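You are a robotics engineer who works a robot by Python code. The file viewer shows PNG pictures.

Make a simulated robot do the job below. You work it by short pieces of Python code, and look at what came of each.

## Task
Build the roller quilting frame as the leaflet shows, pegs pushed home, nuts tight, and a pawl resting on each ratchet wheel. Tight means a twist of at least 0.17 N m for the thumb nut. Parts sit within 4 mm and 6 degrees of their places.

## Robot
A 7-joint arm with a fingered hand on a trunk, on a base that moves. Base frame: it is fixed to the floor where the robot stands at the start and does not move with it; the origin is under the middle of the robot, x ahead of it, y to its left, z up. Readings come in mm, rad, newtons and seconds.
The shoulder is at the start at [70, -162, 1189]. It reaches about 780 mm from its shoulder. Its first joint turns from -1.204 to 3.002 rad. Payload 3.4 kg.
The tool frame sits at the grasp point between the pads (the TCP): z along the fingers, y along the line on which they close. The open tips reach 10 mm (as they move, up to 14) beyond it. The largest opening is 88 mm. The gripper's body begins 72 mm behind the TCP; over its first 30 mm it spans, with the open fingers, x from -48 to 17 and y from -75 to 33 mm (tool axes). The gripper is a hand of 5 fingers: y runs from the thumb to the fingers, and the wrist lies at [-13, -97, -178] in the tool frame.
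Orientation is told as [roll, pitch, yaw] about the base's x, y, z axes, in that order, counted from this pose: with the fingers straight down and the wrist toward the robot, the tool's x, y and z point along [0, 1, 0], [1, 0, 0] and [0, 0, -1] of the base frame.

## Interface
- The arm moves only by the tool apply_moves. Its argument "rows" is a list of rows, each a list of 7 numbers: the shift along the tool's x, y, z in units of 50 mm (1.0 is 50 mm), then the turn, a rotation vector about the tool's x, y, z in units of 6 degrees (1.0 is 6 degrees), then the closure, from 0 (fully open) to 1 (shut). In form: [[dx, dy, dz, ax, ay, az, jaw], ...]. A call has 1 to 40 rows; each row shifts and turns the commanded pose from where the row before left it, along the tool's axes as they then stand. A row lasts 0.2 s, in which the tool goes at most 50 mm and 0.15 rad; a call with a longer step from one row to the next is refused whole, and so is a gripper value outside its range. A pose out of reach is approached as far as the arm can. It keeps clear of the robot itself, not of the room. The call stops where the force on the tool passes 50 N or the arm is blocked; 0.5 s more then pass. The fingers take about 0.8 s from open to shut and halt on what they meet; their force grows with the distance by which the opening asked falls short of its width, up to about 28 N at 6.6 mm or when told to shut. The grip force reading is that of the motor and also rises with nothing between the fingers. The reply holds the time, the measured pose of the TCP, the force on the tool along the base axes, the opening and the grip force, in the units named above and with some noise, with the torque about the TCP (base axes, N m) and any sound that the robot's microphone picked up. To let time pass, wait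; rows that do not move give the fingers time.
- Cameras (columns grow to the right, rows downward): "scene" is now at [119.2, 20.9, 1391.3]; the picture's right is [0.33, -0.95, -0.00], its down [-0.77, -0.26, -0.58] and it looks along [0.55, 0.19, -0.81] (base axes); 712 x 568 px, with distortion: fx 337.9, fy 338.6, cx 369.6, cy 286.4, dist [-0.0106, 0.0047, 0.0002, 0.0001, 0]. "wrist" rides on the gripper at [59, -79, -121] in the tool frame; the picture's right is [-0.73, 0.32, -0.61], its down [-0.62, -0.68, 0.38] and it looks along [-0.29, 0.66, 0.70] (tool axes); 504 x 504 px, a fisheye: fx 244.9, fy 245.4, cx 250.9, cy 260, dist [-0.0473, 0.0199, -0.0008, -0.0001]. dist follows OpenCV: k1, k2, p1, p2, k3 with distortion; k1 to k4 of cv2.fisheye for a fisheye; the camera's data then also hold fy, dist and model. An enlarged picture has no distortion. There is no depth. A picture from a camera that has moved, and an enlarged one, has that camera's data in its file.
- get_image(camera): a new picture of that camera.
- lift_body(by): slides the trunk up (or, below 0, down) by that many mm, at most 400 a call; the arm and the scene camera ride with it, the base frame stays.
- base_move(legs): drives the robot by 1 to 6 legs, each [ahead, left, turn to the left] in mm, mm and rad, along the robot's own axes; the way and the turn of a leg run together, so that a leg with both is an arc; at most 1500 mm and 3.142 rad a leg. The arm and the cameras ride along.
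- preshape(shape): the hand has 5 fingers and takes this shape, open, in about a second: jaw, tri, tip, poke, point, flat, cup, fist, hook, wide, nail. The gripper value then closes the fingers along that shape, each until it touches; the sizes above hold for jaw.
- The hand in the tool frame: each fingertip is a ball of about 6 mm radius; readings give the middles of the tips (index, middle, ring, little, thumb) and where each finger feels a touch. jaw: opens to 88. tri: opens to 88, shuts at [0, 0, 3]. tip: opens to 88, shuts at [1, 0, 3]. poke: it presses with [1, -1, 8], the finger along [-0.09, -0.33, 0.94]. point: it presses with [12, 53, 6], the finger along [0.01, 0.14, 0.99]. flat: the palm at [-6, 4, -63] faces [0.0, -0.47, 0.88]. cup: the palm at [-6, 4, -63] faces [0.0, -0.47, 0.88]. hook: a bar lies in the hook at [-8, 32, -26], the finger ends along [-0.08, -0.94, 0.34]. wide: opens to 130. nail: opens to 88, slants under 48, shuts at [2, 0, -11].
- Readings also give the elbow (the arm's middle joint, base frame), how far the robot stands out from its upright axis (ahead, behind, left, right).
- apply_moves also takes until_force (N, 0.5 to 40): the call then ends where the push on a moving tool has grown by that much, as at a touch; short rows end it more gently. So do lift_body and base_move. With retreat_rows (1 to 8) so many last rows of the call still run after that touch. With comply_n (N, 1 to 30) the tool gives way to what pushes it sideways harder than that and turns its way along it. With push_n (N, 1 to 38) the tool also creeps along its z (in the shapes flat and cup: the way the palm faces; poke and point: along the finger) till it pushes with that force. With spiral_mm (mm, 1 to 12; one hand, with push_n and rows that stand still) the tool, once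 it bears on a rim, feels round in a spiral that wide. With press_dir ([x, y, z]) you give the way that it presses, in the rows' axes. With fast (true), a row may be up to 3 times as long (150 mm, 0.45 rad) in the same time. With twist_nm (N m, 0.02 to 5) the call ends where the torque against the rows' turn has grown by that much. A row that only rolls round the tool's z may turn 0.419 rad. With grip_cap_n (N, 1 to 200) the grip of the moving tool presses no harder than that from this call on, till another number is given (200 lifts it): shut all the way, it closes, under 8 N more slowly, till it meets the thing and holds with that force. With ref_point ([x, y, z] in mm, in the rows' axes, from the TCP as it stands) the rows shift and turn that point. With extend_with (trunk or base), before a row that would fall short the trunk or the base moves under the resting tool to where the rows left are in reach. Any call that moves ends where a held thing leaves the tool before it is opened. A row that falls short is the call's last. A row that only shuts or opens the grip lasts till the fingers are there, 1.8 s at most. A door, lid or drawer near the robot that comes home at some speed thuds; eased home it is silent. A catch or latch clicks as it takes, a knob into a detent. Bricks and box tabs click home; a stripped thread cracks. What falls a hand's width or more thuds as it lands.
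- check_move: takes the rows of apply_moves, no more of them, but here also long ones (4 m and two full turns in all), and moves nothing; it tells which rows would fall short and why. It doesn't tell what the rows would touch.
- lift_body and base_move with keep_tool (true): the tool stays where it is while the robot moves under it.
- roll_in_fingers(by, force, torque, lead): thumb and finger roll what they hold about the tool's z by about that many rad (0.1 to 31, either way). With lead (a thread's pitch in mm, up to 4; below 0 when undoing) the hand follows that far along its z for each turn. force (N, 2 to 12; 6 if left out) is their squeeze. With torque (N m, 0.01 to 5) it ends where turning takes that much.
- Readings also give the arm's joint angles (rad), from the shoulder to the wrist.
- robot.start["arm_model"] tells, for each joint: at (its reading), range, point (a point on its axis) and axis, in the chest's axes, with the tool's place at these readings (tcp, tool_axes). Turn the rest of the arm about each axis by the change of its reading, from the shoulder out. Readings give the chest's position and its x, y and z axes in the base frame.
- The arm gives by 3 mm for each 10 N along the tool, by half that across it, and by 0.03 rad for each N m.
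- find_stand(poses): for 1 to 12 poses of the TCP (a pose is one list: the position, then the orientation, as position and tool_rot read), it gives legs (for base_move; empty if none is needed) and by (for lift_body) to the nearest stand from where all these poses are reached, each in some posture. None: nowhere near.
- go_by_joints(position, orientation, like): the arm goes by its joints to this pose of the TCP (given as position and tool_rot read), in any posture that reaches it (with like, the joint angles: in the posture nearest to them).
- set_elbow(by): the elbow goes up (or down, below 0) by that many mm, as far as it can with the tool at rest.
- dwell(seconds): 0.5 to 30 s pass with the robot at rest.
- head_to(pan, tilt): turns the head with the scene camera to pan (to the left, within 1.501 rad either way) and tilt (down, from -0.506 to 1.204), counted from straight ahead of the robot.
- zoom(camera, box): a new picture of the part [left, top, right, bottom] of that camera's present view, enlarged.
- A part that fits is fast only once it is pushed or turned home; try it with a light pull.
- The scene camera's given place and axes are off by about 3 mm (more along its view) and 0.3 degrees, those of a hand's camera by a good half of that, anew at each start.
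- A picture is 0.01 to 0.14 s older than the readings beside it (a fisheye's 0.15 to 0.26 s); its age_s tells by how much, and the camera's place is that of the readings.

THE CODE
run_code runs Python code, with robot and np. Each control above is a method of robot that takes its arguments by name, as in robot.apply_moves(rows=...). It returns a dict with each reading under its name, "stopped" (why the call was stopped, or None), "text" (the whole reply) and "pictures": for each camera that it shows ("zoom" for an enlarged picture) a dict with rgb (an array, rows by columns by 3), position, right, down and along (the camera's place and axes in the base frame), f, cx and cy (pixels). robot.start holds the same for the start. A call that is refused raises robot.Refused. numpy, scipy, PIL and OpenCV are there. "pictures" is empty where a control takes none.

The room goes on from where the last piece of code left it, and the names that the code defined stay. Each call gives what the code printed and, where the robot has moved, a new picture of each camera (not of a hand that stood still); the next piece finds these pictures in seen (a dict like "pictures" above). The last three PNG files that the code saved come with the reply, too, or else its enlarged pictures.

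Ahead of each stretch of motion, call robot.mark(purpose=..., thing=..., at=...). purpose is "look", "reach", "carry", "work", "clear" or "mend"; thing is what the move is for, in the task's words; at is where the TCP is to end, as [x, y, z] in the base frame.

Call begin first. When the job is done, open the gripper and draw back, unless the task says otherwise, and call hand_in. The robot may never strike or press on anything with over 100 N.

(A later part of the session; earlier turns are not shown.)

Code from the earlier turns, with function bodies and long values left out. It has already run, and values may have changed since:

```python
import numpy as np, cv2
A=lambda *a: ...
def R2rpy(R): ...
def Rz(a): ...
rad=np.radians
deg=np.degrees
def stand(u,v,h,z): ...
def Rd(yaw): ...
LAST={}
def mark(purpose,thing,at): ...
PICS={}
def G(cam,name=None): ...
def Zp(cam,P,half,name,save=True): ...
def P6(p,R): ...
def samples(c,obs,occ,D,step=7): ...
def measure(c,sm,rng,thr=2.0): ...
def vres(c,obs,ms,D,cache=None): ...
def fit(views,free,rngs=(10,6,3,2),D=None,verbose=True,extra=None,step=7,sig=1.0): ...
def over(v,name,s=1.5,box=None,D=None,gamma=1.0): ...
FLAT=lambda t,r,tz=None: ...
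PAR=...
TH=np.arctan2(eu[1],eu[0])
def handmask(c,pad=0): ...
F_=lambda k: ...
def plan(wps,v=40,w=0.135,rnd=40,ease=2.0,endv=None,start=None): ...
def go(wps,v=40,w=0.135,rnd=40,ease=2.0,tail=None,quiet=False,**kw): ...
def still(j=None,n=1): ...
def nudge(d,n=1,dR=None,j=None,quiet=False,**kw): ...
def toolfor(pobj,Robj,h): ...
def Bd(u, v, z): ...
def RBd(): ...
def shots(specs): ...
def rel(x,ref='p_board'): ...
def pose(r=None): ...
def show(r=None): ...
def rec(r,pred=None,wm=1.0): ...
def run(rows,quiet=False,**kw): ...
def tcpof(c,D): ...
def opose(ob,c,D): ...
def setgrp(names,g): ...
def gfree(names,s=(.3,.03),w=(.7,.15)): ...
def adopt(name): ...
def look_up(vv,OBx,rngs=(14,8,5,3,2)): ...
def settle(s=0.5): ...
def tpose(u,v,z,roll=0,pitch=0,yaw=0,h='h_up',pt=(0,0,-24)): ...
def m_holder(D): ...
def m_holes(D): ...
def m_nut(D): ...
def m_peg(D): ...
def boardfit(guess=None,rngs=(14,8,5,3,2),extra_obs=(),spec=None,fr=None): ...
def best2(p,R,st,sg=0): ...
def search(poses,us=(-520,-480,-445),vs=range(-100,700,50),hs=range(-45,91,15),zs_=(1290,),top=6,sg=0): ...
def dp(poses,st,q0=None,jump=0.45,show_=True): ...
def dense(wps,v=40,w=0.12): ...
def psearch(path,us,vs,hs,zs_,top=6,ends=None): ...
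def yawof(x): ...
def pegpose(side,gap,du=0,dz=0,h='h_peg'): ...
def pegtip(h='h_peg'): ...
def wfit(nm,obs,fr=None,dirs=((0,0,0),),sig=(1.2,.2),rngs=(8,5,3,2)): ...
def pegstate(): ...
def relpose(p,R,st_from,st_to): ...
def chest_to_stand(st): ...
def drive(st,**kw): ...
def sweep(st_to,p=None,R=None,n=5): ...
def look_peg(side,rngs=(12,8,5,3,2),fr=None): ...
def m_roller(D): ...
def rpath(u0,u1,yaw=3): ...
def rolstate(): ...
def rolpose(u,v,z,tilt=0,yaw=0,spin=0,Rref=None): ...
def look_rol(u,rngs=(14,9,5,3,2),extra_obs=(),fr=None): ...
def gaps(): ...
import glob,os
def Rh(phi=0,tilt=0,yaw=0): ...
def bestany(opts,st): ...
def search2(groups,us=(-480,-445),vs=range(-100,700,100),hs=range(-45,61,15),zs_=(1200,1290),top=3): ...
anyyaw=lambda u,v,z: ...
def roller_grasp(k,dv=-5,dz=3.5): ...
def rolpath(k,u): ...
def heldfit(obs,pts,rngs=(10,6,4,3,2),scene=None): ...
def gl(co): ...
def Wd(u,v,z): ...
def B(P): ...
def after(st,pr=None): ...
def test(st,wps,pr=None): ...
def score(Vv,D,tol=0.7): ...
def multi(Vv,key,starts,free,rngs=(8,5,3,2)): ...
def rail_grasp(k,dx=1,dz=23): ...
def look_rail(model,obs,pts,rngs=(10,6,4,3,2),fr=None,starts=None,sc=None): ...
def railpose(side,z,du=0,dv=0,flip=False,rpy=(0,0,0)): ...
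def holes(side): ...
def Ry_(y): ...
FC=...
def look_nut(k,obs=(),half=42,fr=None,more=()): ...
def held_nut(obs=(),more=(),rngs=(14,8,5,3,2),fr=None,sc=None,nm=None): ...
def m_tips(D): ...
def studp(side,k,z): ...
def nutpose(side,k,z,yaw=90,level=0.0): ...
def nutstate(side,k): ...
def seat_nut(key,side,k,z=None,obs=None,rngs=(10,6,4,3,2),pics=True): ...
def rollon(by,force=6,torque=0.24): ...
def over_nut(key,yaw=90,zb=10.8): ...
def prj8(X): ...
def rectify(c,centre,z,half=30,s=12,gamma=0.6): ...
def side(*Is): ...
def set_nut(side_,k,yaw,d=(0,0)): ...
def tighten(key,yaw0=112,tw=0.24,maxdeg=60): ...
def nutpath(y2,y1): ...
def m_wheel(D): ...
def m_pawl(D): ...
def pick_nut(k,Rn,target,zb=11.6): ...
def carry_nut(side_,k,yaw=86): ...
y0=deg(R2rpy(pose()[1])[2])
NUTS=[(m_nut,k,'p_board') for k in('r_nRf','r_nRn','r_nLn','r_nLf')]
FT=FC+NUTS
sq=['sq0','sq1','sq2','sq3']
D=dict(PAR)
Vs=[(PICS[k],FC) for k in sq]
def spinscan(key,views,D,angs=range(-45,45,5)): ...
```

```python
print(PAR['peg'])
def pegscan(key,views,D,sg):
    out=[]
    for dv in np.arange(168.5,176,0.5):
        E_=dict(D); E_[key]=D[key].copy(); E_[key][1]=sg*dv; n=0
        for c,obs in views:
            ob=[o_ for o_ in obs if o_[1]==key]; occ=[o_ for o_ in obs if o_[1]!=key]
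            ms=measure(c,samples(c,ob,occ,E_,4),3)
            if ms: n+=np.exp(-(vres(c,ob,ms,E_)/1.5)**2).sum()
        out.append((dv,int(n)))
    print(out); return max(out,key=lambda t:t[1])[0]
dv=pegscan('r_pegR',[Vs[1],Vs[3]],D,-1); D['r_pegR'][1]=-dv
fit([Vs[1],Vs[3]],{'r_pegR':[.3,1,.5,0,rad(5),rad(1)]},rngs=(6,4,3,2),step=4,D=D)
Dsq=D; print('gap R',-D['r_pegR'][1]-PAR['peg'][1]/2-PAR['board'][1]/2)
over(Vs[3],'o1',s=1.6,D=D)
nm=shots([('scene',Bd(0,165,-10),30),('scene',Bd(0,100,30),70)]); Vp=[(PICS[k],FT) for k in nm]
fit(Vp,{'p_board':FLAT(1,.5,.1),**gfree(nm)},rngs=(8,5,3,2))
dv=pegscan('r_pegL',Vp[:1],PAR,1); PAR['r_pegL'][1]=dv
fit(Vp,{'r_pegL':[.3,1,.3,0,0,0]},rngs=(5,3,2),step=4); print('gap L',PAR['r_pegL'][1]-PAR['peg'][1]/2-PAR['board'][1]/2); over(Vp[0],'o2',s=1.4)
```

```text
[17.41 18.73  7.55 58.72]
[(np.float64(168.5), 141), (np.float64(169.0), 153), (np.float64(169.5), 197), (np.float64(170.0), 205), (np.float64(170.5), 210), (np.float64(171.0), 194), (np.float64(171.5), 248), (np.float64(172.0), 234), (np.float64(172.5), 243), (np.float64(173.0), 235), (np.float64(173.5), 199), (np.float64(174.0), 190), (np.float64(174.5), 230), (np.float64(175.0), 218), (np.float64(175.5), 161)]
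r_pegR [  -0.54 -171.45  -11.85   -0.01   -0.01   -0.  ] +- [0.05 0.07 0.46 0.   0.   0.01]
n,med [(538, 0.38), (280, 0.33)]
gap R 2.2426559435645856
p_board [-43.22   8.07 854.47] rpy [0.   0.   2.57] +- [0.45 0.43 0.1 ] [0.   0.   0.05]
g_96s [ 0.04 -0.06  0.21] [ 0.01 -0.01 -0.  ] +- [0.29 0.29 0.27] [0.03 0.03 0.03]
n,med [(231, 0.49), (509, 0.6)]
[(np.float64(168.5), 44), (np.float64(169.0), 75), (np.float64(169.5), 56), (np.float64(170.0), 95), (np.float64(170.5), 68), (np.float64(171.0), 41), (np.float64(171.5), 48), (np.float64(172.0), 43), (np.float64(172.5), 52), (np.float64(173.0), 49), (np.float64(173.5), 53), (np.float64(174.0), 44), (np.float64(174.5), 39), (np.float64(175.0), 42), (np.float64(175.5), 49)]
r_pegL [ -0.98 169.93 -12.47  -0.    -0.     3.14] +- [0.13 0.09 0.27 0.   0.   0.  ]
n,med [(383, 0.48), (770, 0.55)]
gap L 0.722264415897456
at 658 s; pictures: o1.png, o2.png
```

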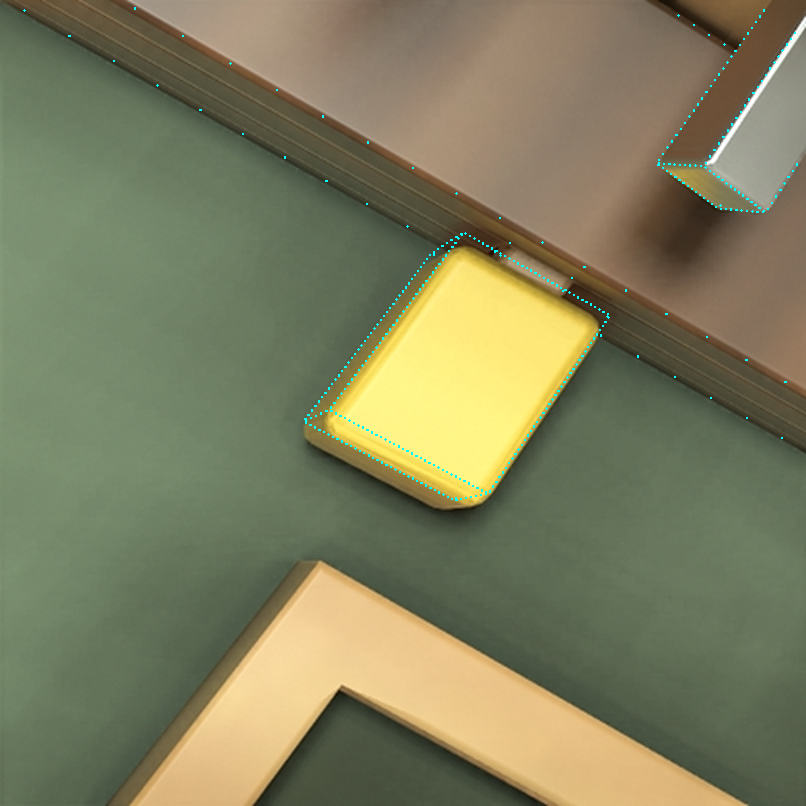

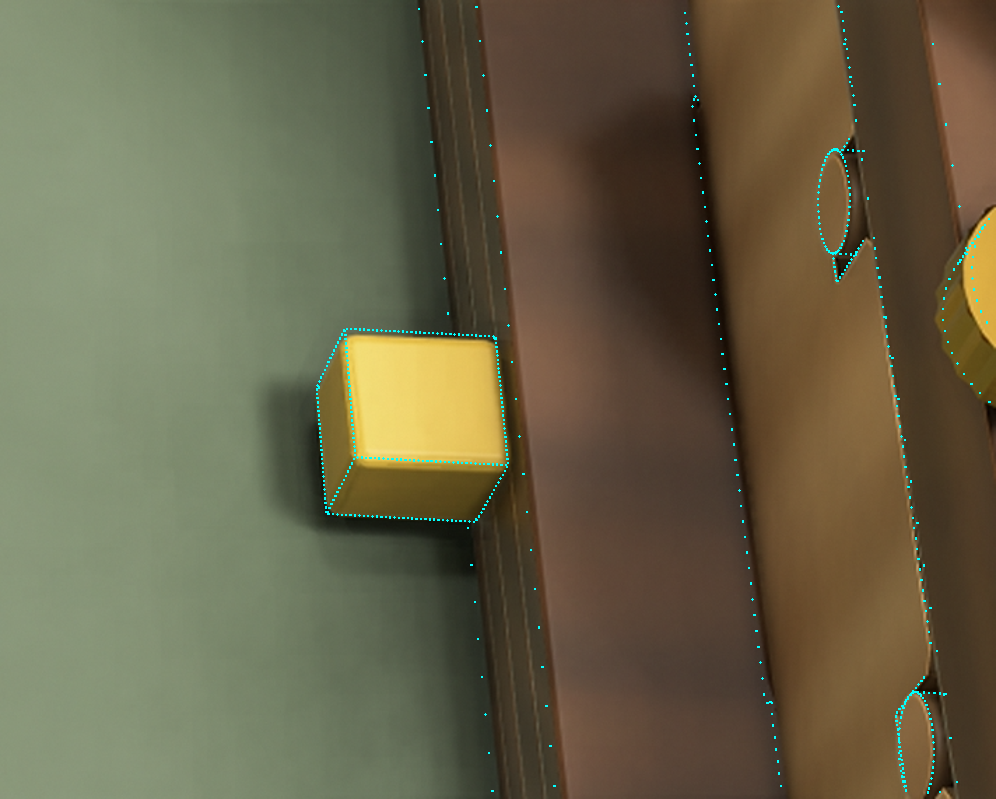

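```python
import inspect
import dis,sys
print(sys.version)
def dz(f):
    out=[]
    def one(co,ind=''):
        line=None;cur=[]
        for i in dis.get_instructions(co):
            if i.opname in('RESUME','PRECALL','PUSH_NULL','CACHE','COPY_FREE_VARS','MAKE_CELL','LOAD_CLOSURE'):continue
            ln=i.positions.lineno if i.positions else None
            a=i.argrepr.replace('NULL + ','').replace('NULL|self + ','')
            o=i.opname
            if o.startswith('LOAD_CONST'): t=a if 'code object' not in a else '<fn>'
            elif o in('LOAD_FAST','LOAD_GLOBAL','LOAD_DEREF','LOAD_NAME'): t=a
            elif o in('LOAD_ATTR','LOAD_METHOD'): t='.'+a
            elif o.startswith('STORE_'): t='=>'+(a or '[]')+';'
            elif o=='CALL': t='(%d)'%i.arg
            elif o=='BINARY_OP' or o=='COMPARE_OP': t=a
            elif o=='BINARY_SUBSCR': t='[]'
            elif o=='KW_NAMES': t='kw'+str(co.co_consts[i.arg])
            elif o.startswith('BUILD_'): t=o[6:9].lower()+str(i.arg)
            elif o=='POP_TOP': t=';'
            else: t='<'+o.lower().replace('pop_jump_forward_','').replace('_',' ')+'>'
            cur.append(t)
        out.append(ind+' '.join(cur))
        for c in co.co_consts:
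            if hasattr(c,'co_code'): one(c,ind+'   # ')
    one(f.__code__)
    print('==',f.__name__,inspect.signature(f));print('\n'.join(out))
for f in (shots,G,look_nut,held_nut,pick_nut,carry_nut,go,run,nudge,still,pose,show,mark,drive,test,after,toolfor,adopt,gfree,F_):
    dz(f)
```

```text
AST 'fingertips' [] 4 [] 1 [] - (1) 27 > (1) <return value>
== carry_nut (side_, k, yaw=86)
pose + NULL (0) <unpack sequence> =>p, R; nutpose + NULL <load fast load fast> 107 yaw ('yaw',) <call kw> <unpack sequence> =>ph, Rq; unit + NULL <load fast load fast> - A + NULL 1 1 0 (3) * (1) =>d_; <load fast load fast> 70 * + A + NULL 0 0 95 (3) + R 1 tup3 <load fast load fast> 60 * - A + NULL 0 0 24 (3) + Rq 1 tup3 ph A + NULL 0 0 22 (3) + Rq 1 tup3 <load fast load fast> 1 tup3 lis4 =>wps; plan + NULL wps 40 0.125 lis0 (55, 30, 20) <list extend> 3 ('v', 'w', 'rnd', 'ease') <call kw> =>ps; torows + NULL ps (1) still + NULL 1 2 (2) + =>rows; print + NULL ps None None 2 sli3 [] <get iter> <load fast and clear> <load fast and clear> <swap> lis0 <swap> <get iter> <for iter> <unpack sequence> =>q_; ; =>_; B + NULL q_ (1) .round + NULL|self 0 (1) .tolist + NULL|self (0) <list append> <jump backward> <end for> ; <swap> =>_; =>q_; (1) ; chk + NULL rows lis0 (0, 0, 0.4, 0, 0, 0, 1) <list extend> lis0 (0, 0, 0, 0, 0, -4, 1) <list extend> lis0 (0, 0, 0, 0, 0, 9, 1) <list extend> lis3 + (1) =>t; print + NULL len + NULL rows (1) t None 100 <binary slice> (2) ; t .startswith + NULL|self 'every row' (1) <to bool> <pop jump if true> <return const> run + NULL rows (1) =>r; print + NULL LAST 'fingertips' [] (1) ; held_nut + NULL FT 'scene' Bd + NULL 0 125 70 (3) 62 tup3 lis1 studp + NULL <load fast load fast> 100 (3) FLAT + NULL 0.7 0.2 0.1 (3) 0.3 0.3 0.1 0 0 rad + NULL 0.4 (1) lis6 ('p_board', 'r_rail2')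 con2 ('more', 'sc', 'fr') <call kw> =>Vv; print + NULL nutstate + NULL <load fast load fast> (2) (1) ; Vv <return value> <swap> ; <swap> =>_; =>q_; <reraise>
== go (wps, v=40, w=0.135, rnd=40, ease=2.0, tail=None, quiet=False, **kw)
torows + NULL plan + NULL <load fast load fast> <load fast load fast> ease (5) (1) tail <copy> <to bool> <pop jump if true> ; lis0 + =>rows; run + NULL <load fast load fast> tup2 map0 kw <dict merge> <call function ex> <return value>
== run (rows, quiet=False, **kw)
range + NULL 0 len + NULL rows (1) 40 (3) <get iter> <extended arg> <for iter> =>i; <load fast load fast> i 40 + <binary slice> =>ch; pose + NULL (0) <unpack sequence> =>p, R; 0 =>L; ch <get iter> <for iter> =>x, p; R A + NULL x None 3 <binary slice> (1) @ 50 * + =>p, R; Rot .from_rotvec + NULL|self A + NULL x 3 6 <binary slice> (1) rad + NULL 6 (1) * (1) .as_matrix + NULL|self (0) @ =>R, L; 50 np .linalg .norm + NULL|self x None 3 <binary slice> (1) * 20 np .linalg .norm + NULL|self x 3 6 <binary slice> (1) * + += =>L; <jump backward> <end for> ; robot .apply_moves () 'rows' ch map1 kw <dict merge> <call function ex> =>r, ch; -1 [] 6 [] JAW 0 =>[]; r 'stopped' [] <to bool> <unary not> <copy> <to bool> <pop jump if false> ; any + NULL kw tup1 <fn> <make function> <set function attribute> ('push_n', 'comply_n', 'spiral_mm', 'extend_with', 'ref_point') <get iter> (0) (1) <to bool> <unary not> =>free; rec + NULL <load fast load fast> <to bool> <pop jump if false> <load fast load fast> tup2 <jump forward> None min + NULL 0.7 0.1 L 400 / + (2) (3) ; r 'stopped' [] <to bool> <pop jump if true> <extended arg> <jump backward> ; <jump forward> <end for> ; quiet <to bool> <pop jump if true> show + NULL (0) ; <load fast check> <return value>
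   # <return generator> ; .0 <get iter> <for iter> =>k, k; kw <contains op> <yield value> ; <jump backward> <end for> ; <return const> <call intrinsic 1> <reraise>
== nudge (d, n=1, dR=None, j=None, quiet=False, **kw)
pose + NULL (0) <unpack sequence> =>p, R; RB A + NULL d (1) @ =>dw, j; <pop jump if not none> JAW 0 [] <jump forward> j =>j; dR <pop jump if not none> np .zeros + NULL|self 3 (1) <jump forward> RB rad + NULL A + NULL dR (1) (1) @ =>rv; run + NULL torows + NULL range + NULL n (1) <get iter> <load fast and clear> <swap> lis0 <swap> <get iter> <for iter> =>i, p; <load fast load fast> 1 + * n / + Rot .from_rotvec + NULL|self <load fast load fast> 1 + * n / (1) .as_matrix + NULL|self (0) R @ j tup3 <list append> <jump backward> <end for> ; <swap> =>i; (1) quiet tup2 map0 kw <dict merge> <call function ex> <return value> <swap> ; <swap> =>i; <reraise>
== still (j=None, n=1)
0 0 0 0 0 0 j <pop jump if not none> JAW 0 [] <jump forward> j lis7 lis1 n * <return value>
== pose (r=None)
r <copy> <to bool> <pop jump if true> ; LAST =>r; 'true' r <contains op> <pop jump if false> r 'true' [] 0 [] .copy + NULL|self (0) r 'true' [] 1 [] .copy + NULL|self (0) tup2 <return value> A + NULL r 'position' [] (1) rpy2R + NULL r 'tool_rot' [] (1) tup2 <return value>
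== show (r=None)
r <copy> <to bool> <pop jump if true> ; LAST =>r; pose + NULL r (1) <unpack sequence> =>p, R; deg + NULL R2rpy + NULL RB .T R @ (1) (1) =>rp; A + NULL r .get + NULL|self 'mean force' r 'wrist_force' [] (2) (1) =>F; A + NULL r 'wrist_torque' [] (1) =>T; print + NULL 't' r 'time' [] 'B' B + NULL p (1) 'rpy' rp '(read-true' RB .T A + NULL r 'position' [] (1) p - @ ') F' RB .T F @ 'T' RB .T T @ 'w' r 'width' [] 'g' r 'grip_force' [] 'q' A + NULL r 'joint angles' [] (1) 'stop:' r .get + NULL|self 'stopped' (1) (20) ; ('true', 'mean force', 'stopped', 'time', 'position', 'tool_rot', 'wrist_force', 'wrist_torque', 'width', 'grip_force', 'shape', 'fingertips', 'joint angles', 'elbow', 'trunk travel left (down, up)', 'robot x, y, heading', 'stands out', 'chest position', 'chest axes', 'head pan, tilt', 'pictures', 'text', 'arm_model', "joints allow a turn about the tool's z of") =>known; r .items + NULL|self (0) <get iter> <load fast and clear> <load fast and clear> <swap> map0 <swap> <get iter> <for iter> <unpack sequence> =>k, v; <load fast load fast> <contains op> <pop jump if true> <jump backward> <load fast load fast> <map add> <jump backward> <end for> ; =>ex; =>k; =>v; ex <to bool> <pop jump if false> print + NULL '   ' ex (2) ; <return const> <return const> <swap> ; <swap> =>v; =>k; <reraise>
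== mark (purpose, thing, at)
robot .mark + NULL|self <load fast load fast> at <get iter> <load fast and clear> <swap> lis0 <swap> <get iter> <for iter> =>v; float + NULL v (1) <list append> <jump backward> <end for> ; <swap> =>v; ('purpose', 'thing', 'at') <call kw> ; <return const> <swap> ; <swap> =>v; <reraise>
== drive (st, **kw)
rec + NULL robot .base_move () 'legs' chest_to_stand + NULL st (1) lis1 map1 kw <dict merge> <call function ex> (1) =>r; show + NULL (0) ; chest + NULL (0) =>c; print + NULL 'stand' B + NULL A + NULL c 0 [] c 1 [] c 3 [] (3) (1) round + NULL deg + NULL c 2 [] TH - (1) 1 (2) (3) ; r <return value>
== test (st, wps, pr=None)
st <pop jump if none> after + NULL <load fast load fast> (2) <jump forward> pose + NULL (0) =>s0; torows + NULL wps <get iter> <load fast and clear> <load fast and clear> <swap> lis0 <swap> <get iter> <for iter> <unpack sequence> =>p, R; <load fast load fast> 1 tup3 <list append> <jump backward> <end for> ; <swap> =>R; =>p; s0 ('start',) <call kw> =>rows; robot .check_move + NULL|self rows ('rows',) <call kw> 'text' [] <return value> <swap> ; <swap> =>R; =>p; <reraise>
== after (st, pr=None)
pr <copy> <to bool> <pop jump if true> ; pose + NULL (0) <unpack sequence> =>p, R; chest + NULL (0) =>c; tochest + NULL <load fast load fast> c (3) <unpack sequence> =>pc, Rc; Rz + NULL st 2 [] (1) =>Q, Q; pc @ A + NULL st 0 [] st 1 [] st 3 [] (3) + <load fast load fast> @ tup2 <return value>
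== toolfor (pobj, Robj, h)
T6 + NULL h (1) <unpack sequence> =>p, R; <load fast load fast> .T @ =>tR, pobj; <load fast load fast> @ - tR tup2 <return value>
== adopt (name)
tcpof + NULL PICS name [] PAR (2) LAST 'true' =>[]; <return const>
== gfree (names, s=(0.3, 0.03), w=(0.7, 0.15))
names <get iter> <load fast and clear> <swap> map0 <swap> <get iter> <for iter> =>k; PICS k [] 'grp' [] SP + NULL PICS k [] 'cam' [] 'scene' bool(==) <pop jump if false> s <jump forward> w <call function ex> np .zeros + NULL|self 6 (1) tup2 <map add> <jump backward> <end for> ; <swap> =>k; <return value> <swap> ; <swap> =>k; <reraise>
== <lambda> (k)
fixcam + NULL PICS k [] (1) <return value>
at 658 s; pictures: none, as the robot has not moved
```

```python
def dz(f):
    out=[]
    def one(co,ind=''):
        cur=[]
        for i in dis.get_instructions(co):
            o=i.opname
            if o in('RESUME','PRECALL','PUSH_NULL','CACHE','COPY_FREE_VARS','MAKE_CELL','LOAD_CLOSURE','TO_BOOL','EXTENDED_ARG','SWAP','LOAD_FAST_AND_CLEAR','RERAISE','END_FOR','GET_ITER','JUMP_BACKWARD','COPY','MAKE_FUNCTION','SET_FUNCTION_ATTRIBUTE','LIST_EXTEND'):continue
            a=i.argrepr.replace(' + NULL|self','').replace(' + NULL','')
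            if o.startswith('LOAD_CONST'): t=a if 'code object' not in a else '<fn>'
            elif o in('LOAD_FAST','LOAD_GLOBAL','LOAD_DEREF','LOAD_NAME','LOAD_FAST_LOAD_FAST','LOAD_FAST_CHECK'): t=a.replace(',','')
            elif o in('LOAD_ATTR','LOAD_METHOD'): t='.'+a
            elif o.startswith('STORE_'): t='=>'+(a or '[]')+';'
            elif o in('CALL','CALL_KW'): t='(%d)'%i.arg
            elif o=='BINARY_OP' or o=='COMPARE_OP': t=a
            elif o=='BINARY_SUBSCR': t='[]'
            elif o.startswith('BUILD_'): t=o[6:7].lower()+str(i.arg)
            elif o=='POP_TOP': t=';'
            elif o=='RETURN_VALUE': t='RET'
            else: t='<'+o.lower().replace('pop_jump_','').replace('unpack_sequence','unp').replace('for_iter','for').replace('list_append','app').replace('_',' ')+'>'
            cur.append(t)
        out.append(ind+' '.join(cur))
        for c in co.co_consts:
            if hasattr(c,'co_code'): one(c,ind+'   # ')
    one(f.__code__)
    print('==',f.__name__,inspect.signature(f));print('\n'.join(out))
for f in (shots,G,look_nut,held_nut,pick_nut,wfit,Zp):
    dz(f)
```

```text
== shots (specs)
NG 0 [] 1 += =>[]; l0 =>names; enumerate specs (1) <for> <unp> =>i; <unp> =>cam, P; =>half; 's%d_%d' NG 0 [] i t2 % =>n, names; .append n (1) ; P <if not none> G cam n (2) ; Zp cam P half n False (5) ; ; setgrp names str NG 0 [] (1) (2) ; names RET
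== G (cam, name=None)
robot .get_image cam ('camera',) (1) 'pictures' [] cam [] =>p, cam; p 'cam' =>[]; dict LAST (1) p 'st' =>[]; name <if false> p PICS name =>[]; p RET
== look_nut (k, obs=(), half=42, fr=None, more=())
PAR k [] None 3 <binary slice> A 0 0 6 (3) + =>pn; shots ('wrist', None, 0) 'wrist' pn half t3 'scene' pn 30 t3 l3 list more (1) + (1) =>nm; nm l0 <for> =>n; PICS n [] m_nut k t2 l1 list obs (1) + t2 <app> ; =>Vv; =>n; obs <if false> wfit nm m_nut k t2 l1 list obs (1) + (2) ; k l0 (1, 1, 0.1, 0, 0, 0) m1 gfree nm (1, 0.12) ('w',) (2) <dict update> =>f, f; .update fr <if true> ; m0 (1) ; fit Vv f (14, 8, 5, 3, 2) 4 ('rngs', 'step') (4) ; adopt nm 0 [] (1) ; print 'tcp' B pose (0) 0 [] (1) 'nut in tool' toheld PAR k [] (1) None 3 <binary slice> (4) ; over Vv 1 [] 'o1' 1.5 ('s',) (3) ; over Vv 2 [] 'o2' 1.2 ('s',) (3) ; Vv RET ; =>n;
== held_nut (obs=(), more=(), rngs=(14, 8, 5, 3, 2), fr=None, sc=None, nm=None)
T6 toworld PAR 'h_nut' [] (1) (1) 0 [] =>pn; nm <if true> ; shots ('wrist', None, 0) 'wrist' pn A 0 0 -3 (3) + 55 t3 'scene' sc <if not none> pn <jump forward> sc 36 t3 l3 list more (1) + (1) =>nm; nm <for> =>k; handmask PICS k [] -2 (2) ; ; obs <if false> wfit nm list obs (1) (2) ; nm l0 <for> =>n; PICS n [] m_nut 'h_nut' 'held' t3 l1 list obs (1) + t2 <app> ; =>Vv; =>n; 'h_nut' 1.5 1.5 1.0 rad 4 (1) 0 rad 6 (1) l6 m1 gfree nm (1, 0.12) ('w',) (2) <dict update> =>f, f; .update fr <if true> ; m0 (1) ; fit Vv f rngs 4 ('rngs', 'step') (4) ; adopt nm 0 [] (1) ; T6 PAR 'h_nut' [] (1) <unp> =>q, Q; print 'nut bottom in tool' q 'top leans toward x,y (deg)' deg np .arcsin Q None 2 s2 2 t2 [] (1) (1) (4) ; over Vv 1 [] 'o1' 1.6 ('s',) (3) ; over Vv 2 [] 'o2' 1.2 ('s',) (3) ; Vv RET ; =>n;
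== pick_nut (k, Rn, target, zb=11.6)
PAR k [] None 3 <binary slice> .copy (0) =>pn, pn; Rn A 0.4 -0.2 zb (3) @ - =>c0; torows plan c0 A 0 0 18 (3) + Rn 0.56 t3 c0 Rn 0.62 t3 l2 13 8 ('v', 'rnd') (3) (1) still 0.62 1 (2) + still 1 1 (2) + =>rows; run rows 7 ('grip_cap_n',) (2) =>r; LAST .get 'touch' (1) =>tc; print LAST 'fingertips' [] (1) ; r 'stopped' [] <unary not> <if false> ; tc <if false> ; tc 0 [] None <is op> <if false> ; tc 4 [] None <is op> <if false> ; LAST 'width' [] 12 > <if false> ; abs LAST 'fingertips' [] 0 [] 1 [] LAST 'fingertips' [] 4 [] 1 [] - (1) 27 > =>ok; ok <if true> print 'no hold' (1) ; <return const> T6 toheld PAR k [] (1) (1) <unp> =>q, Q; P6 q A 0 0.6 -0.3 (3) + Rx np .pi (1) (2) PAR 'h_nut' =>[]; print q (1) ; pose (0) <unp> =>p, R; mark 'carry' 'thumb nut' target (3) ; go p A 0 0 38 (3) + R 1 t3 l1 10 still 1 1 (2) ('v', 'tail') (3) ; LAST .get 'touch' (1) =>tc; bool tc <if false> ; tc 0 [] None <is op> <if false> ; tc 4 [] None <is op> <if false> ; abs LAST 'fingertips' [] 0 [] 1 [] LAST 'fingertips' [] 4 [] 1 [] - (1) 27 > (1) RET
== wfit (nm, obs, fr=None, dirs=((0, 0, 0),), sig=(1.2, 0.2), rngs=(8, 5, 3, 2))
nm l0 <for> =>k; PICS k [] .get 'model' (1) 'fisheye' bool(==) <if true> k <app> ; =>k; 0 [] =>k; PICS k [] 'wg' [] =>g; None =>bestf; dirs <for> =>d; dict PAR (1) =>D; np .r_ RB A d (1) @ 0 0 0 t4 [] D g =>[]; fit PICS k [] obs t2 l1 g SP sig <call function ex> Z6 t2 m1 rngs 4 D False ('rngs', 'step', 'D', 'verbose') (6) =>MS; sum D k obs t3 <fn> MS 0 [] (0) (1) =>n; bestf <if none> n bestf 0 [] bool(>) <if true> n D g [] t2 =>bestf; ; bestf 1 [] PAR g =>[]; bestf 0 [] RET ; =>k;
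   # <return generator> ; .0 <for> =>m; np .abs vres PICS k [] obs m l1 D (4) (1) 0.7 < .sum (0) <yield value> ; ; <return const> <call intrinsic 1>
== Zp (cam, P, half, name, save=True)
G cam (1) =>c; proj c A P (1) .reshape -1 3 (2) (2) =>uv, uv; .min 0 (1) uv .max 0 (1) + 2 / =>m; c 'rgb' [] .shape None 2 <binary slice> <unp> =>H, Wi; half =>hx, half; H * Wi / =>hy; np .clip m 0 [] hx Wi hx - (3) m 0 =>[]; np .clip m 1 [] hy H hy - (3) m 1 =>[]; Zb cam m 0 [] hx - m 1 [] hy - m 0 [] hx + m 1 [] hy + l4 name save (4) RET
at 658 s; pictures: none, as the robot has not moved
```

```python
for f in (m_wheel,m_pawl,m_roller,spinscan,pegscan,over,multi,score,rec,Rh,stand,rel,handmask):
    dz(f)
for k in ('wheel','pawl','roller','pin','peg','rail','upright','p_board','r_red','r_cream','r_blue','r_pegR','r_pegL','r_rail1','r_rail2','r_upR','p_w1','p_w2','p_w3','p_a1','p_a2','p_a3'): print(k,np.round(PAR[k],3))
print({k:np.round(Dsq[k],3) for k in ('r_red','r_cream','r_blue')})
```

```text
(1) =>al; circ 0 0 h t3 (0, 0, 1) rh (3) l1 =>E; np .linspace np .pi 2 / al - 3 np .pi * 2 / al + 9 (3) =>an; np .linspace np .pi <unary negative> 2 / al + np .pi 2 / al - 4 (3) =>an2; an l0 <for> =>a, Re; np .cos a (1) * Re np .sin a (1) * t2 <app> ; =>a; an2 l0 <for> =>a, L; Rp_ np .cos a (1) * + Rp_ np .sin a (1) * t2 <app> ; =>a; + =>pts; 0 h t2 <for> =>z, E; range len pts (1) (1) l0 <for> =>i; seg l0 pts i [] z <app> <call intrinsic 1> l0 pts i 1 + len pts (1) % [] z <app> <call intrinsic 1> (2) <app> ; =>i; += =>E; ; E cyl (0, 0, 0) 0 0 h t3 Re 0.99 * (3) cyl L 0 0 t3 L 0 h t3 Rp_ 0.95 * (3) l2 += =>E; E np .linspace 0 1 12 (3) l0 <for> =>f; 'y' A L f * 0 0 (3) A L f * 0 h (3) Re Rp_ Re - f * + 0.97 * t4 <app> ; =>f; t2 RET ; =>a; ; =>a; ; =>i; ; =>f;
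== m_roller (D)
D 'roller' [] <unp> =>r, L; =>rj, jl; =>jr, s; =>sl, L; 2 / =>h; cyl 0 h <unary negative> 0 t3 0 h 0 t3 r (3) circ 0 h <unary negative> 0 t3 (0, 1, 0) r (3) circ 0 h 0 t3 (0, 1, 0) r (3) cyl 0 h 0 t3 0 h jl + 0 t3 rj (3) circ 0 h jl + 0 t3 (0, 1, 0) rj (3) cyl 0 h <unary negative> 0 t3 0 h <unary negative> jr - 0 t3 rj (3) circ 0 h <unary negative> jr - 0 t3 (0, 1, 0) rj (3) circ 0 h <unary negative> 0 t3 (0, 1, 0) rj (3) l8 =>E; E boxe s <unary negative> 2 / h <unary negative> jr - sl - s <unary negative> 2 / t3 s 2 / h <unary negative> jr - s 2 / t3 (2) += =>E; D 'cloth' [] 0 [] 2 / =>cl, E; circ 0 cl <unary negative> 0 t3 (0, 1, 0) r (3) circ 0 cl 0 t3 (0, 1, 0) r (3) l2 += =>E; E 'y' A 0 h <unary negative> 0 (3) A 0 h 0 (3) r t4 'y' A 0 h <unary negative> jr - 0 (3) A 0 h jl + 0 (3) rj t4 sb s <unary negative> 2 / h <unary negative> jr - sl - s <unary negative> 2 / t3 s 2 / h <unary negative> s 2 / t3 (2) l3 t2 RET
== spinscan (key, views, D, angs=range(-45, 45, 5))
l0 =>sc; angs <for> =>a; dict D (1) =>E_, D; key [] .copy (0) E_ key =>[]; 0 rad a (1) 0 t3 E_ key [] 3 None =>[]; 0 =>n; views <for> <unp> =>c, obs; obs l0 <for> =>o_, o_; 1 [] key bool(==) <if true> o_ <app> ; =>ob; =>o_; obs l0 <for> =>o_, o_; 1 [] key bool(!=) <if true> o_ <app> ; =>occ; =>o_; samples c ob occ E_ 4 (5) l0 <for> =>s; 8 s 1 [] bool(<=) <if false> 20 bool(<) <if true> <jump forward> ; s <app> ; =>sm; =>s; measure c sm 3 (3) =>ms; ms <if true> n np .exp vres c ob ms E_ (4) 1.5 / 2 ** <unary negative> (1) .sum (0) += =>n; ; sc .append n (1) ; ; list angs (1) int np .argmax sc (1) (1) [] np .round sc (1) .astype int (1) t2 RET ; =>o_; ; =>o_; ; =>s;
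== pegscan (key, views, D, sg)
l0 =>out; np .arange 168.5 176 0.5 (3) <for> =>dv; dict D (1) =>E_, D; key [] .copy (0) E_ key =>[]; sg dv * E_ key [] 1 =>[]; 0 =>n; views <for> <unp> =>c, obs; obs l0 <for> =>o_, o_; 1 [] key bool(==) <if true> o_ <app> ; =>ob; =>o_; obs l0 <for> =>o_, o_; 1 [] key bool(!=) <if true> o_ <app> ; =>occ; =>o_; measure c samples c ob occ E_ 4 (5) 3 (3) =>ms; ms <if true> n np .exp vres c ob ms E_ (4) 1.5 / 2 ** <unary negative> (1) .sum (0) += =>n; ; out .append dv int n (1) t2 (1) ; ; print out (1) ; max out <fn> ('key',) (2) 0 [] RET ; =>o_; ; =>o_;
   # t 1 [] RET
== over (v, name, s=1.5, box=None, D=None, gamma=1.0)
D <if true> ; PAR =>D, v; 0 [] =>c, c; 'rgb' [] .shape None 2 <binary slice> <unp> =>H, Wi; box <if true> ; 0 0 Wi H t4 =>box; crop c box name s box 0 0 Wi H t4 != gamma ('s', 'grid', 'gamma') (6) =>I; ImageDraw .Draw I (1) =>Dr; samples c v 1 [] len v (1) 2 bool(>) <if false> v 2 [] <jump forward> l0 D 3 ('step',) (5) <for> <unp> =>io, ie; =>t, uv; =>n; uv <for> =>p; p 0 [] int box 0 [] (1) - 0.5 + s * 0.5 - p 1 [] int box 1 [] (1) - 0.5 + s * 0.5 - =>y; =>x; Dr .ellipse x 0.7 - y 0.7 - x 0.7 + y 0.7 + l4 (0, 255, 255) ('fill',) (2) ; ; ; I .save name '.png' + (1) ; I RET
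== multi (Vv, key, starts, free, rngs=(8, 5, 3, 2))
None =>bst; starts <for> =>s_; dict PAR (1) =>D; T6 PAR key [] (1) <unp> =>p, R; P6 p A s_ None 3 <binary slice> (1) + Rot .from_rotvec rad A s_ 3 None <binary slice> (1) (1) (1) .as_matrix (0) R @ (2) D key =>[]; fit Vv free rngs 7 D False ('rngs', 'step', 'D', 'verbose') (6) ; score Vv D (2) =>n; bst <if none> n bst 0 [] bool(>) <if false> n D t2 =>bst; print s_ n '; ' ('end',) (3) ; ; PAR .update bst 1 [] (1) ; print (0) ; bst 0 [] RET
== score (Vv, D, tol=0.7)
0 =>n; Vv <for> =>v; measure v 0 [] samples v 0 [] v 1 [] len v (1) 2 bool(>) <if false> v 2 [] <jump forward> l0 D 6 (5) 2 (3) =>ms; ms <if true> n np .abs vres v 0 [] v 1 [] ms D (4) (1) tol < .sum (0) += =>n; ; n RET
== rec (r, pred=None, wm=1.0)
'position' r <contains op> <if false> LAST .clear (0) ; LAST .update r .items (0) m0 <for> <unp> =>k, v; k 'pictures' bool(!=) <if true> k v <map add> ; =>v; =>k; (1) ; blend A r 'position' [] (1) rpy2R r 'tool_rot' [] (1) t2 tcp_from robot .get_image 'wrist' ('camera',) (1) 'pictures' [] 'wrist' [] (1) 0.35 (3) =>m; pred <if none> np .linalg .norm pred 0 [] m 0 [] - (1) 3.0 bool(<) <if false> blend pred m wm (3) =>m; m LAST 'true' =>[]; r RET ; =>v; =>k;
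== Rh (phi=0, tilt=0, yaw=0)
A 0 1 0 (3) =>z; A 0 0 -1 (3) =>y; np .cross y z (2) =>x; RB Rz rad yaw (1) (1) @ Rx rad tilt <unary negative> (1) (1) @ Ry rad phi (1) (1) @ np .c_ x y z t3 [] @ RET
== stand (u, v, h, z)
Wd u v 0 (3) =>P, P; 0 [] P 1 [] TH rad h (1) + z t4 RET
== rel (x, ref='p_board')
T6 PAR ref [] (1) <unp> =>p, R; T6 x (1) <unp> =>q, Q; R .T q p - @ deg Rot .from_matrix R .T Q @ (1) .as_euler 'xyz' (1) (1) t2 RET
== handmask (c, pad=0)
c 'st' [] =>st; pose st (1) <unp> =>tp, tR; fixcam c (1) =>cc, c; 'rgb' [] .shape None 2 <binary slice> <unp> =>H, Wi; np .zeros H Wi t2 np .uint8 (2) =>M; A st 'fingertips' [] (1) =>tips; l0 =>caps; range 4 (1) <for> =>i; A l0 (8, -8, -23, -38) i [] 22 -68 (3) =>kn, tips; i [] kn + 2 / A 0 10 0 (3) + =>mid, caps; tips i [] mid 8.5 t3 mid kn 11 t3 l2 += =>caps; ; A 3 -32 -80 (3) =>tb, tips; 4 [] tb + 2 / A 0 -7 0 (3) + =>mid, caps; tips 4 [] mid 8.5 t3 mid tb 15 t3 l2 += =>caps; caps ((-15, 10, -80), (-13, -50, -125), 36) ((-13, -50, -125), (-13, -97, -178), 42) l2 += =>caps; c 'cam' [] 'scene' bool(==) <if false> caps ((59, -79, -121), (20, -80, -150), 25) l1 += =>caps; caps <for> <unp> =>a; =>b; =>r; np .linspace 0 1 14 (3) <for> =>t; tp tR A a (1) t A b (1) A a (1) - * + @ + =>P; P cc 'position' [] - =>d; np .linalg .norm d (1) =>L; L r pad + 1 + bool(<) <if true> d cc 'along' [] @ 0 bool(<=) <if false> perp d (1) <unp> =>x; =>y; np .linspace 0 2 np .pi * 16 (3) None None s2 None t2 [] =>an; r pad + np .sqrt 1 r pad + L / 2 ** - (1) / =>rr; P rr np .cos an (1) x * np .sin an (1) y * + * + =>Q; Q cc 'position' [] - cc 'along' [] @ .min (0) 1 bool(<=) <if false> c .get 'model' (1) 'fisheye' bool(!=) <if false> cv2 .fillPoly M np .clip proj cc Q (2) -5000 5000 (3) .astype np .int32 (1) l1 1 (3) ; ; ; M 0 > c 'mask' =>[]; c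 RET
wheel [20.88 17.   10.97 12.02 25.96  8.77  0.   -0.02 -0.26]
pawl [ 8.    2.95 28.32 12.71  3.42]
roller [ 15.15 232.11   6.    17.83  19.14   7.53  24.76]
pin [26.   16.96 22.    3.02]
peg [17.41 18.73  7.55 58.72]
rail [200.18  16.    27.74   3.6 ]
upright [200.2   16.06  58.    13.12  14.37  66.09   2.94  39.    80.    24.  ]
p_board [550.47  79.36 854.47   0.     0.     0.26]
r_red [-65.25  -0.29  50.33  -0.    -0.11   0.  ]
r_cream [ 0.95  0.61 50.25  0.    0.01  0.  ]
r_blue [66.56  0.65 50.01  0.   -0.1  -0.  ]
r_pegR [  -0.28 -170.79  -12.14   -0.01    0.      0.  ]
r_pegL [ -0.98 169.93 -12.47  -0.    -0.     3.14]
r_rail1 [  -0.12 -124.17   58.33   -0.01    0.      0.01]
r_rail2 [ -0.2  125.44  58.62  -0.01  -0.    -3.13]
r_upR [   0.04 -124.71    0.2    -0.      0.      0.  ]
p_w1 [427.85 721.37 826.31   0.     0.     0.58]
p_w2 [446.13 596.5  826.26   0.     0.     0.54]
p_w3 [634.16 432.82 826.4    0.     0.     0.49]
p_a1 [415.94 803.24 826.26   0.     0.    -1.45]
p_a2 [496.87 532.1  826.31  -0.    -0.    -1.98]
p_a3 [421.63 497.74 826.33   0.     0.     0.91]
{'r_red': array([-65.14,   0.34,  50.34,   0.  ,   0.34,   0.  ]), 'r_cream': array([ 0.68,  0.67, 50.24,  0.  ,  0.33,  0.  ]), 'r_blue': array([66.52,  1.  , 49.99,  0.  ,  0.05,  0.  ])}
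at 658 s; pictures: none, as the robot has not moved
```

```python
from PIL import Image
c=G('scene'); Image.fromarray(c['rgb']).resize((1424,1136),Image.LANCZOS).save('o1.png')
Image.fromarray(PICS['leaf7']['rgb']).save('o2.png')
Image.fromarray(PICS['leaf8']['rgb']).save('o3.png')
show()
print([k for k in PICS if 'leaf' in k])
```

```text
t 657.9 B [-16.44 136.37 953.39] rpy [ 0.13  0.38 48.41] (read-true [ 0.36 -0.41  0.11] ) F [ 0.19 -0.55  1.7 ] T [ 0.06 -0.01  0.27] w 15.6 g 28.1 q [ 0.77  1.77 -1.55  2.1   0.89 -0.23  0.47] stop: stopped in row 6: the torque grew by the amount asked; the commanded pose is now the measured one
    {'touch': [[0.0, 11.5, 3.5], None, None, None, [0.8, -12.4, 2.1]], 'stopped in row 6': 'the torque grew by the amount asked; the commanded pose is now the measured one'}
['leaf', 'leaf_above', 'leaf7', 'leaf8']
at 658 s; pictures: o1.png, o2.png, o3.png
```

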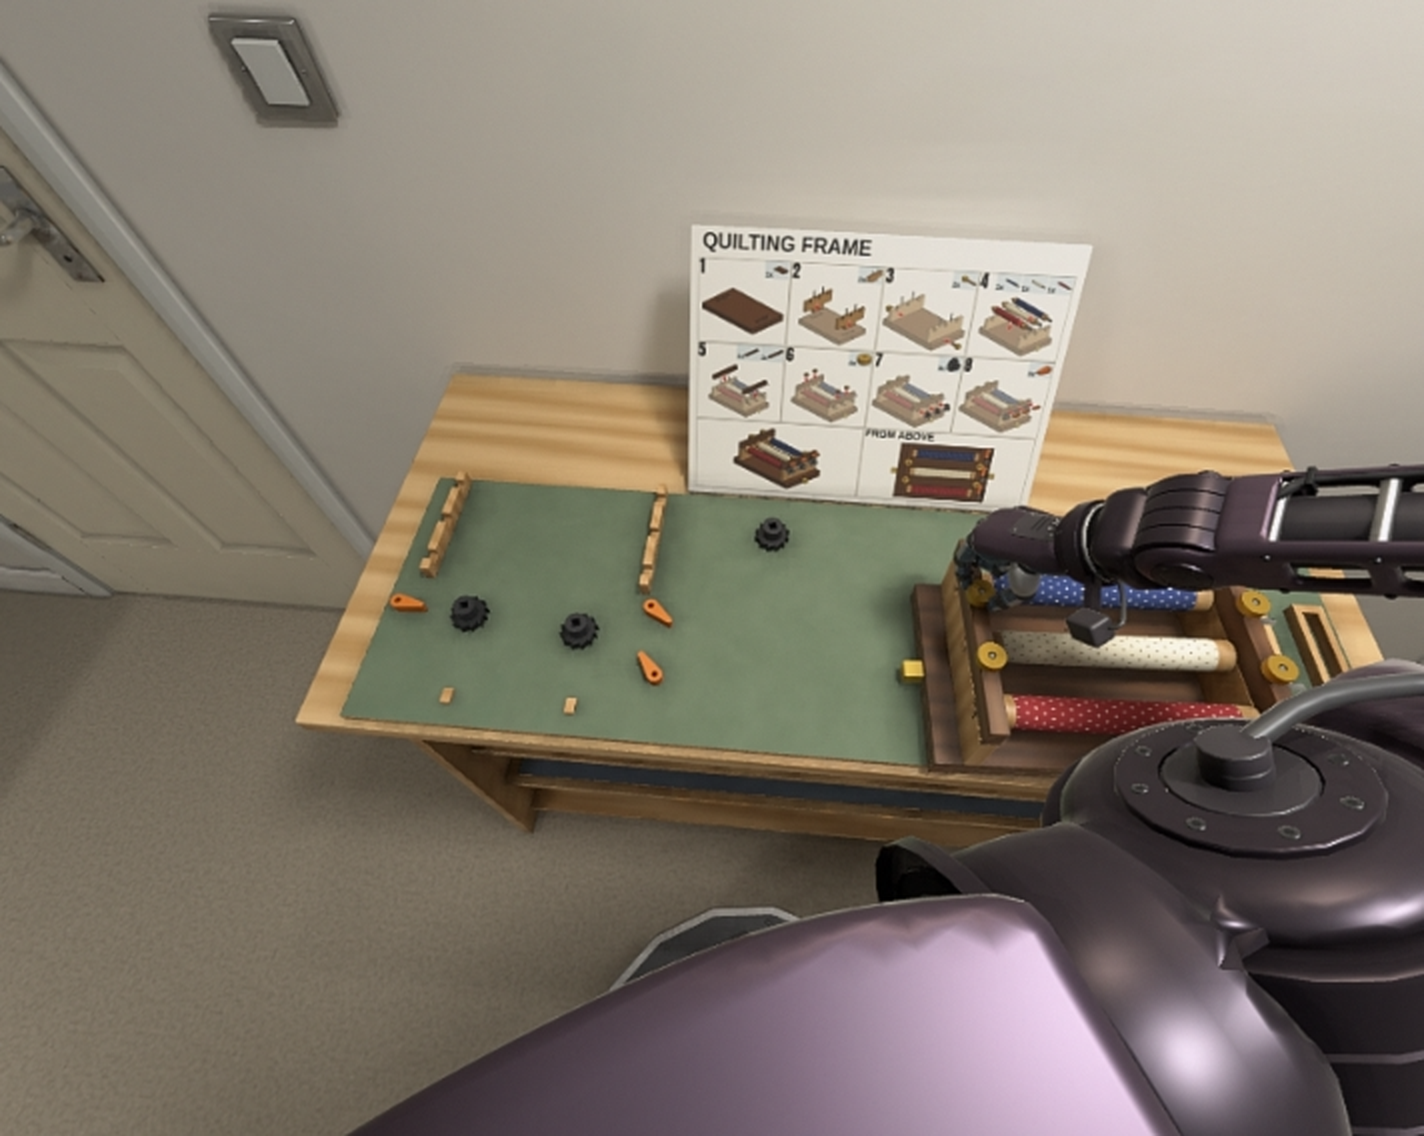

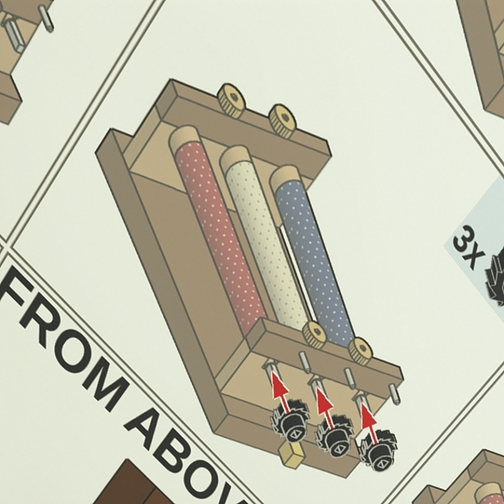

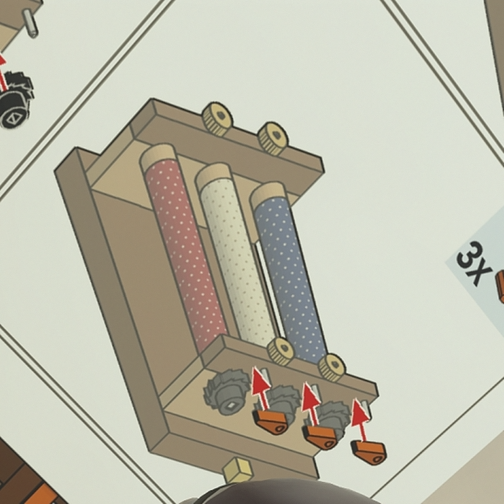

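```python
for f in (dp,dense,psearch,search2,plan,Rd): 
    if f in (dp,psearch,Rd,dense): dz(f)
p,R=pose()
pw=PAR['p_w1'][:3].copy(); om=deg(PAR['p_w1'][5]-TH); print(om, deg(PAR['p_board'][5]-TH))
```

```text
== dp (poses, st, q0=None, jump=0.45, show_=True)
l0 =>S; poses <for> <unp> =>p, R; ikall tochest p R st (3) 'n' 72 m1 <call function ex> <unp> =>Q, El; =>m, El; None None s2 1 t2 [] -170 < El None None s2 0 t2 [] 290 > | Q None None s2 1 t2 [] 1.5 < & =>ok; ok .any (0) <if true> show_ <if false> print 'unreachable' B p (1) (2) ; ; <return const> S .append Q ok [] El ok [] m ok [] t3 (1) ; ; S 0 [] 2 [] .copy (0) =>val, S; 0 [] 2 [] .copy (0) =>tot; q0 <if none> np .where np .abs S 0 [] 0 [] A q0 (1) - (1) .max 1 (1) 0.6 < val -1 (3) =>val; l0 =>bk; range 1 len S (1) (2) <for> =>i; np .abs S i [] 0 [] None None s2 None t2 [] S i 1 - [] 0 [] None [] - (1) .max 2 (1) =>d; np .where d jump < val None [] 0.001 tot None [] * + 0.001 d * - -1 (3) =>c; c .argmax 1 (1) =>j; d np .arange len j (1) (1) j t2 [] jump < =>okk; np .where okk np .minimum val j [] S i [] 2 [] (2) -1 (3) =>val, tot; j [] S i [] 2 [] + =>tot, bk; .append j (1) ; ; int np .argmax val 0.001 tot * + (1) (1) =>k; val k [] =>v; k l1 =>idx; bk None None -1 s3 [] <for> =>j; idx .append j idx -1 [] [] (1) ; ; idx None None -1 s3 [] =>idx; enumerate idx (1) l0 <for> <unp> =>i; =>k; S i [] 0 [] k [] S i [] 1 [] k [] S i [] 2 [] k [] t3 <app> ; =>out; =>i; =>k; show_ <if false> np .unique np .linspace 0 len out (1) 1 - 7 (3) .astype int (1) (1) <for> =>i; print '  ' B poses i [] 0 [] (1) .round 0 (1) out i [] 0 [] out i [] 1 [] .round 0 (1) round float out i [] 2 [] (1) 2 (2) (5) ; ; float v (1) out t2 RET ; =>k; =>i;
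== dense (wps, v=40, w=0.12)
wps 0 [] l1 plan wps 1 None <binary slice> l0 <for> <unp> =>p, R; p R 0 t3 <app> ; =>R; =>p; v w 30 0 wps 0 [] ('v', 'w', 'rnd', 'ease', 'start') (6) l0 <for> <unp> =>p, R; =>j, p; R t2 <app> ; =>j; =>R; =>p; + RET ; =>R; =>p; ; =>j; =>R; =>p;
== psearch (path, us, vs, hs, zs_, top=6, ends=None)
l0 =>out, ends; <if true> ; path 0 [] path -1 [] l2 =>ends; zs_ <for> =>z; us <for> =>u; vs <for> =>v; hs <for> =>h; stand u v h z (4) =>st; min st t1 <fn> ends (0) (1) 0.1 bool(<) <if false> dp path st False ('show_',) (3) <unp> =>val, o_; val 0 bool(>) <if true> out .append round val 2 (2) u v h z t4 o_ 0 [] 0 [] .round 1 (1) o_ -1 [] 0 [] .round 1 (1) t4 (1) ; ; ; ; ; out .sort <fn> ('key',) (1) ; out None top <binary slice> <for> =>t; print '  ' t (2) ; ; out RET
   # <return generator> ; .0 <for> <unp> =>p, R; best2 p R st (3) 0 [] <yield value> ; ; <return const> <call intrinsic 1>
   # t 0 [] <unary negative> RET
== Rd (yaw)
Rz TH rad yaw (1) + (1) R0 @ RET
21.35378645961075 2.5733501591203054
at 658 s; pictures: none, as the robot has not moved
```

```python
import time
dz(RBd);dz(Bd)
byaw=deg(PAR['p_board'][5]-TH)
def Rp(phi,tilt=0,yaw=0): return Rh(phi,tilt,deg(PAR['p_board'][5]-TH)+yaw)
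def wpath(k,psi,u,phi):
    pw=PAR[k][:3]
    return dense([(pw+A(0,0,24.5),Rd(psi)),(pw+A(0,0,90),Rd(psi)),(Bd(u-20,100,190),Rd(psi*0.5)),(Bd(u,-230,150),Rp(phi,30)),(Bd(u,-225,50),Rp(phi)),(Bd(u,-160,50),Rp(phi))],v=60,w=0.2)
t0=time.time()
for st in [(-450,50,30,1282),(-450,50,45,1282),(-450,0,30,1282),(-450,100,30,1282),(-450,50,15,1282),(-450,50,30,1220),(-450,50,45,1220)]:
    S_=stand(*st)
    res=[]
    for k,psi,u in (('p_w2',10,66),('p_w3',7,-66),('p_w3',7,0)):
        res.append(round(dp(wpath(k,psi,u,-78),S_,show_=False)[0] or 0,2))
    print(st,res,round(time.time()-t0))
```

```text
== RBd ()
T6 PAR 'p_board' [] (1) 1 [] RET
== Bd (u, v, z)
T6 PAR 'p_board' [] (1) <unp> =>p, R; p R A u v z (3) @ + RET
(-450, 50, 30, 1282) [-1, -1, -1] 0
(-450, 50, 45, 1282) [-1, -1, -1] 0
(-450, 0, 30, 1282) [-1, -1, -1] 0
(-450, 100, 30, 1282) [-1, -1, -1] 0
(-450, 50, 15, 1282) [-1, -1, -1] 0
(-450, 50, 30, 1220) [-1, -1, -1] 0
(-450, 50, 45, 1220) [-1, -1, -1] 1
at 658 s; pictures: none, as the robot has not moved
```

```python
S_=stand(-450,50,30,1282)
dp(wpath('p_w2',10,66,-78),S_)
dz(best2)
for nm_,(p_,R_) in dict(w2=(PAR['p_w2'][:3]+A(0,0,24.5),Rd(10)),w2b=(PAR['p_w2'][:3]+A(0,0,24.5),Rd(45)),w2c=(PAR['p_w2'][:3]+A(0,0,24.5),Rd(70)),w2d=(PAR['p_w2'][:3]+A(0,0,24.5),Rd(100)),w3=(PAR['p_w3'][:3]+A(0,0,24.5),Rd(7)),w3b=(PAR['p_w3'][:3]+A(0,0,24.5),Rd(37)),blue=(Bd(66,-160,50),Rp(-78)),blueh=(Bd(66,-225,50),Rp(-78)),red=(Bd(-66,-160,50),Rp(-78)),redh=(Bd(-66,-225,50),Rp(-78))).items():
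    print(nm_,[ (st[1:],round(best2(p_,R_,stand(*st))[0],2)) for st in [(-450,50,30,1282),(-450,50,45,1282),(-450,100,45,1282),(-450,0,30,1282),(-450,50,45,1220)]])
```

```text
unreachable [-36.   535.58 850.76]
== best2 (p, R, st, sg=0)
ikall tochest p R st (3) 'n' 48 m1 <call function ex> <unp> =>Q, El; =>m; El None None s2 1 t2 [] -170 < El None None s2 0 t2 [] 290 > | Q None None s2 1 t2 [] 1.45 < & =>ok; sg <if false> ok Q None None s2 5 t2 [] sg * 0 > &= =>ok; ok .any (0) <if true> <return const> np .argmax np .where ok m -9 (3) (1) =>i, m; i [] Q i [] El i [] t3 RET
w2 [((50, 30, 1282), -1), ((50, 45, 1282), -1), ((100, 45, 1282), np.float64(0.28)), ((0, 30, 1282), -1), ((50, 45, 1220), -1)]
w2b [((50, 30, 1282), -1), ((50, 45, 1282), np.float64(0.25)), ((100, 45, 1282), np.float64(0.54)), ((0, 30, 1282), -1), ((50, 45, 1220), np.float64(0.41))]
w2c [((50, 30, 1282), -1), ((50, 45, 1282), np.float64(0.32)), ((100, 45, 1282), np.float64(0.62)), ((0, 30, 1282), -1), ((50, 45, 1220), np.float64(0.49))]
w2d [((50, 30, 1282), -1), ((50, 45, 1282), -1), ((100, 45, 1282), np.float64(0.56)), ((0, 30, 1282), -1), ((50, 45, 1220), np.float64(0.38))]
w3 [((50, 30, 1282), np.float64(0.45)), ((50, 45, 1282), np.float64(0.42)), ((100, 45, 1282), np.float64(0.41)), ((0, 30, 1282), -1), ((50, 45, 1220), np.float64(0.38))]
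w3b [((50, 30, 1282), np.float64(0.61)), ((50, 45, 1282), np.float64(0.7)), ((100, 45, 1282), np.float64(0.7)), ((0, 30, 1282), np.float64(0.3)), ((50, 45, 1220), np.float64(0.63))]
blue [((50, 30, 1282), np.float64(0.31)), ((50, 45, 1282), np.float64(0.16)), ((100, 45, 1282), -1), ((0, 30, 1282), np.float64(0.49)), ((50, 45, 1220), np.float64(0.21))]
blueh [((50, 30, 1282), -1), ((50, 45, 1282), -1), ((100, 45, 1282), -1), ((0, 30, 1282), np.float64(0.24)), ((50, 45, 1220), np.float64(0.03))]
red [((50, 30, 1282), np.float64(0.27)), ((50, 45, 1282), np.float64(0.14)), ((100, 45, 1282), -1), ((0, 30, 1282), np.float64(0.34)), ((50, 45, 1220), np.float64(0.12))]
redh [((50, 30, 1282), np.float64(0.07)), ((50, 45, 1282), -1), ((100, 45, 1282), -1), ((0, 30, 1282), np.float64(0.26)), ((50, 45, 1220), -1)]
at 658 s; pictures: none, as the robot has not moved
```

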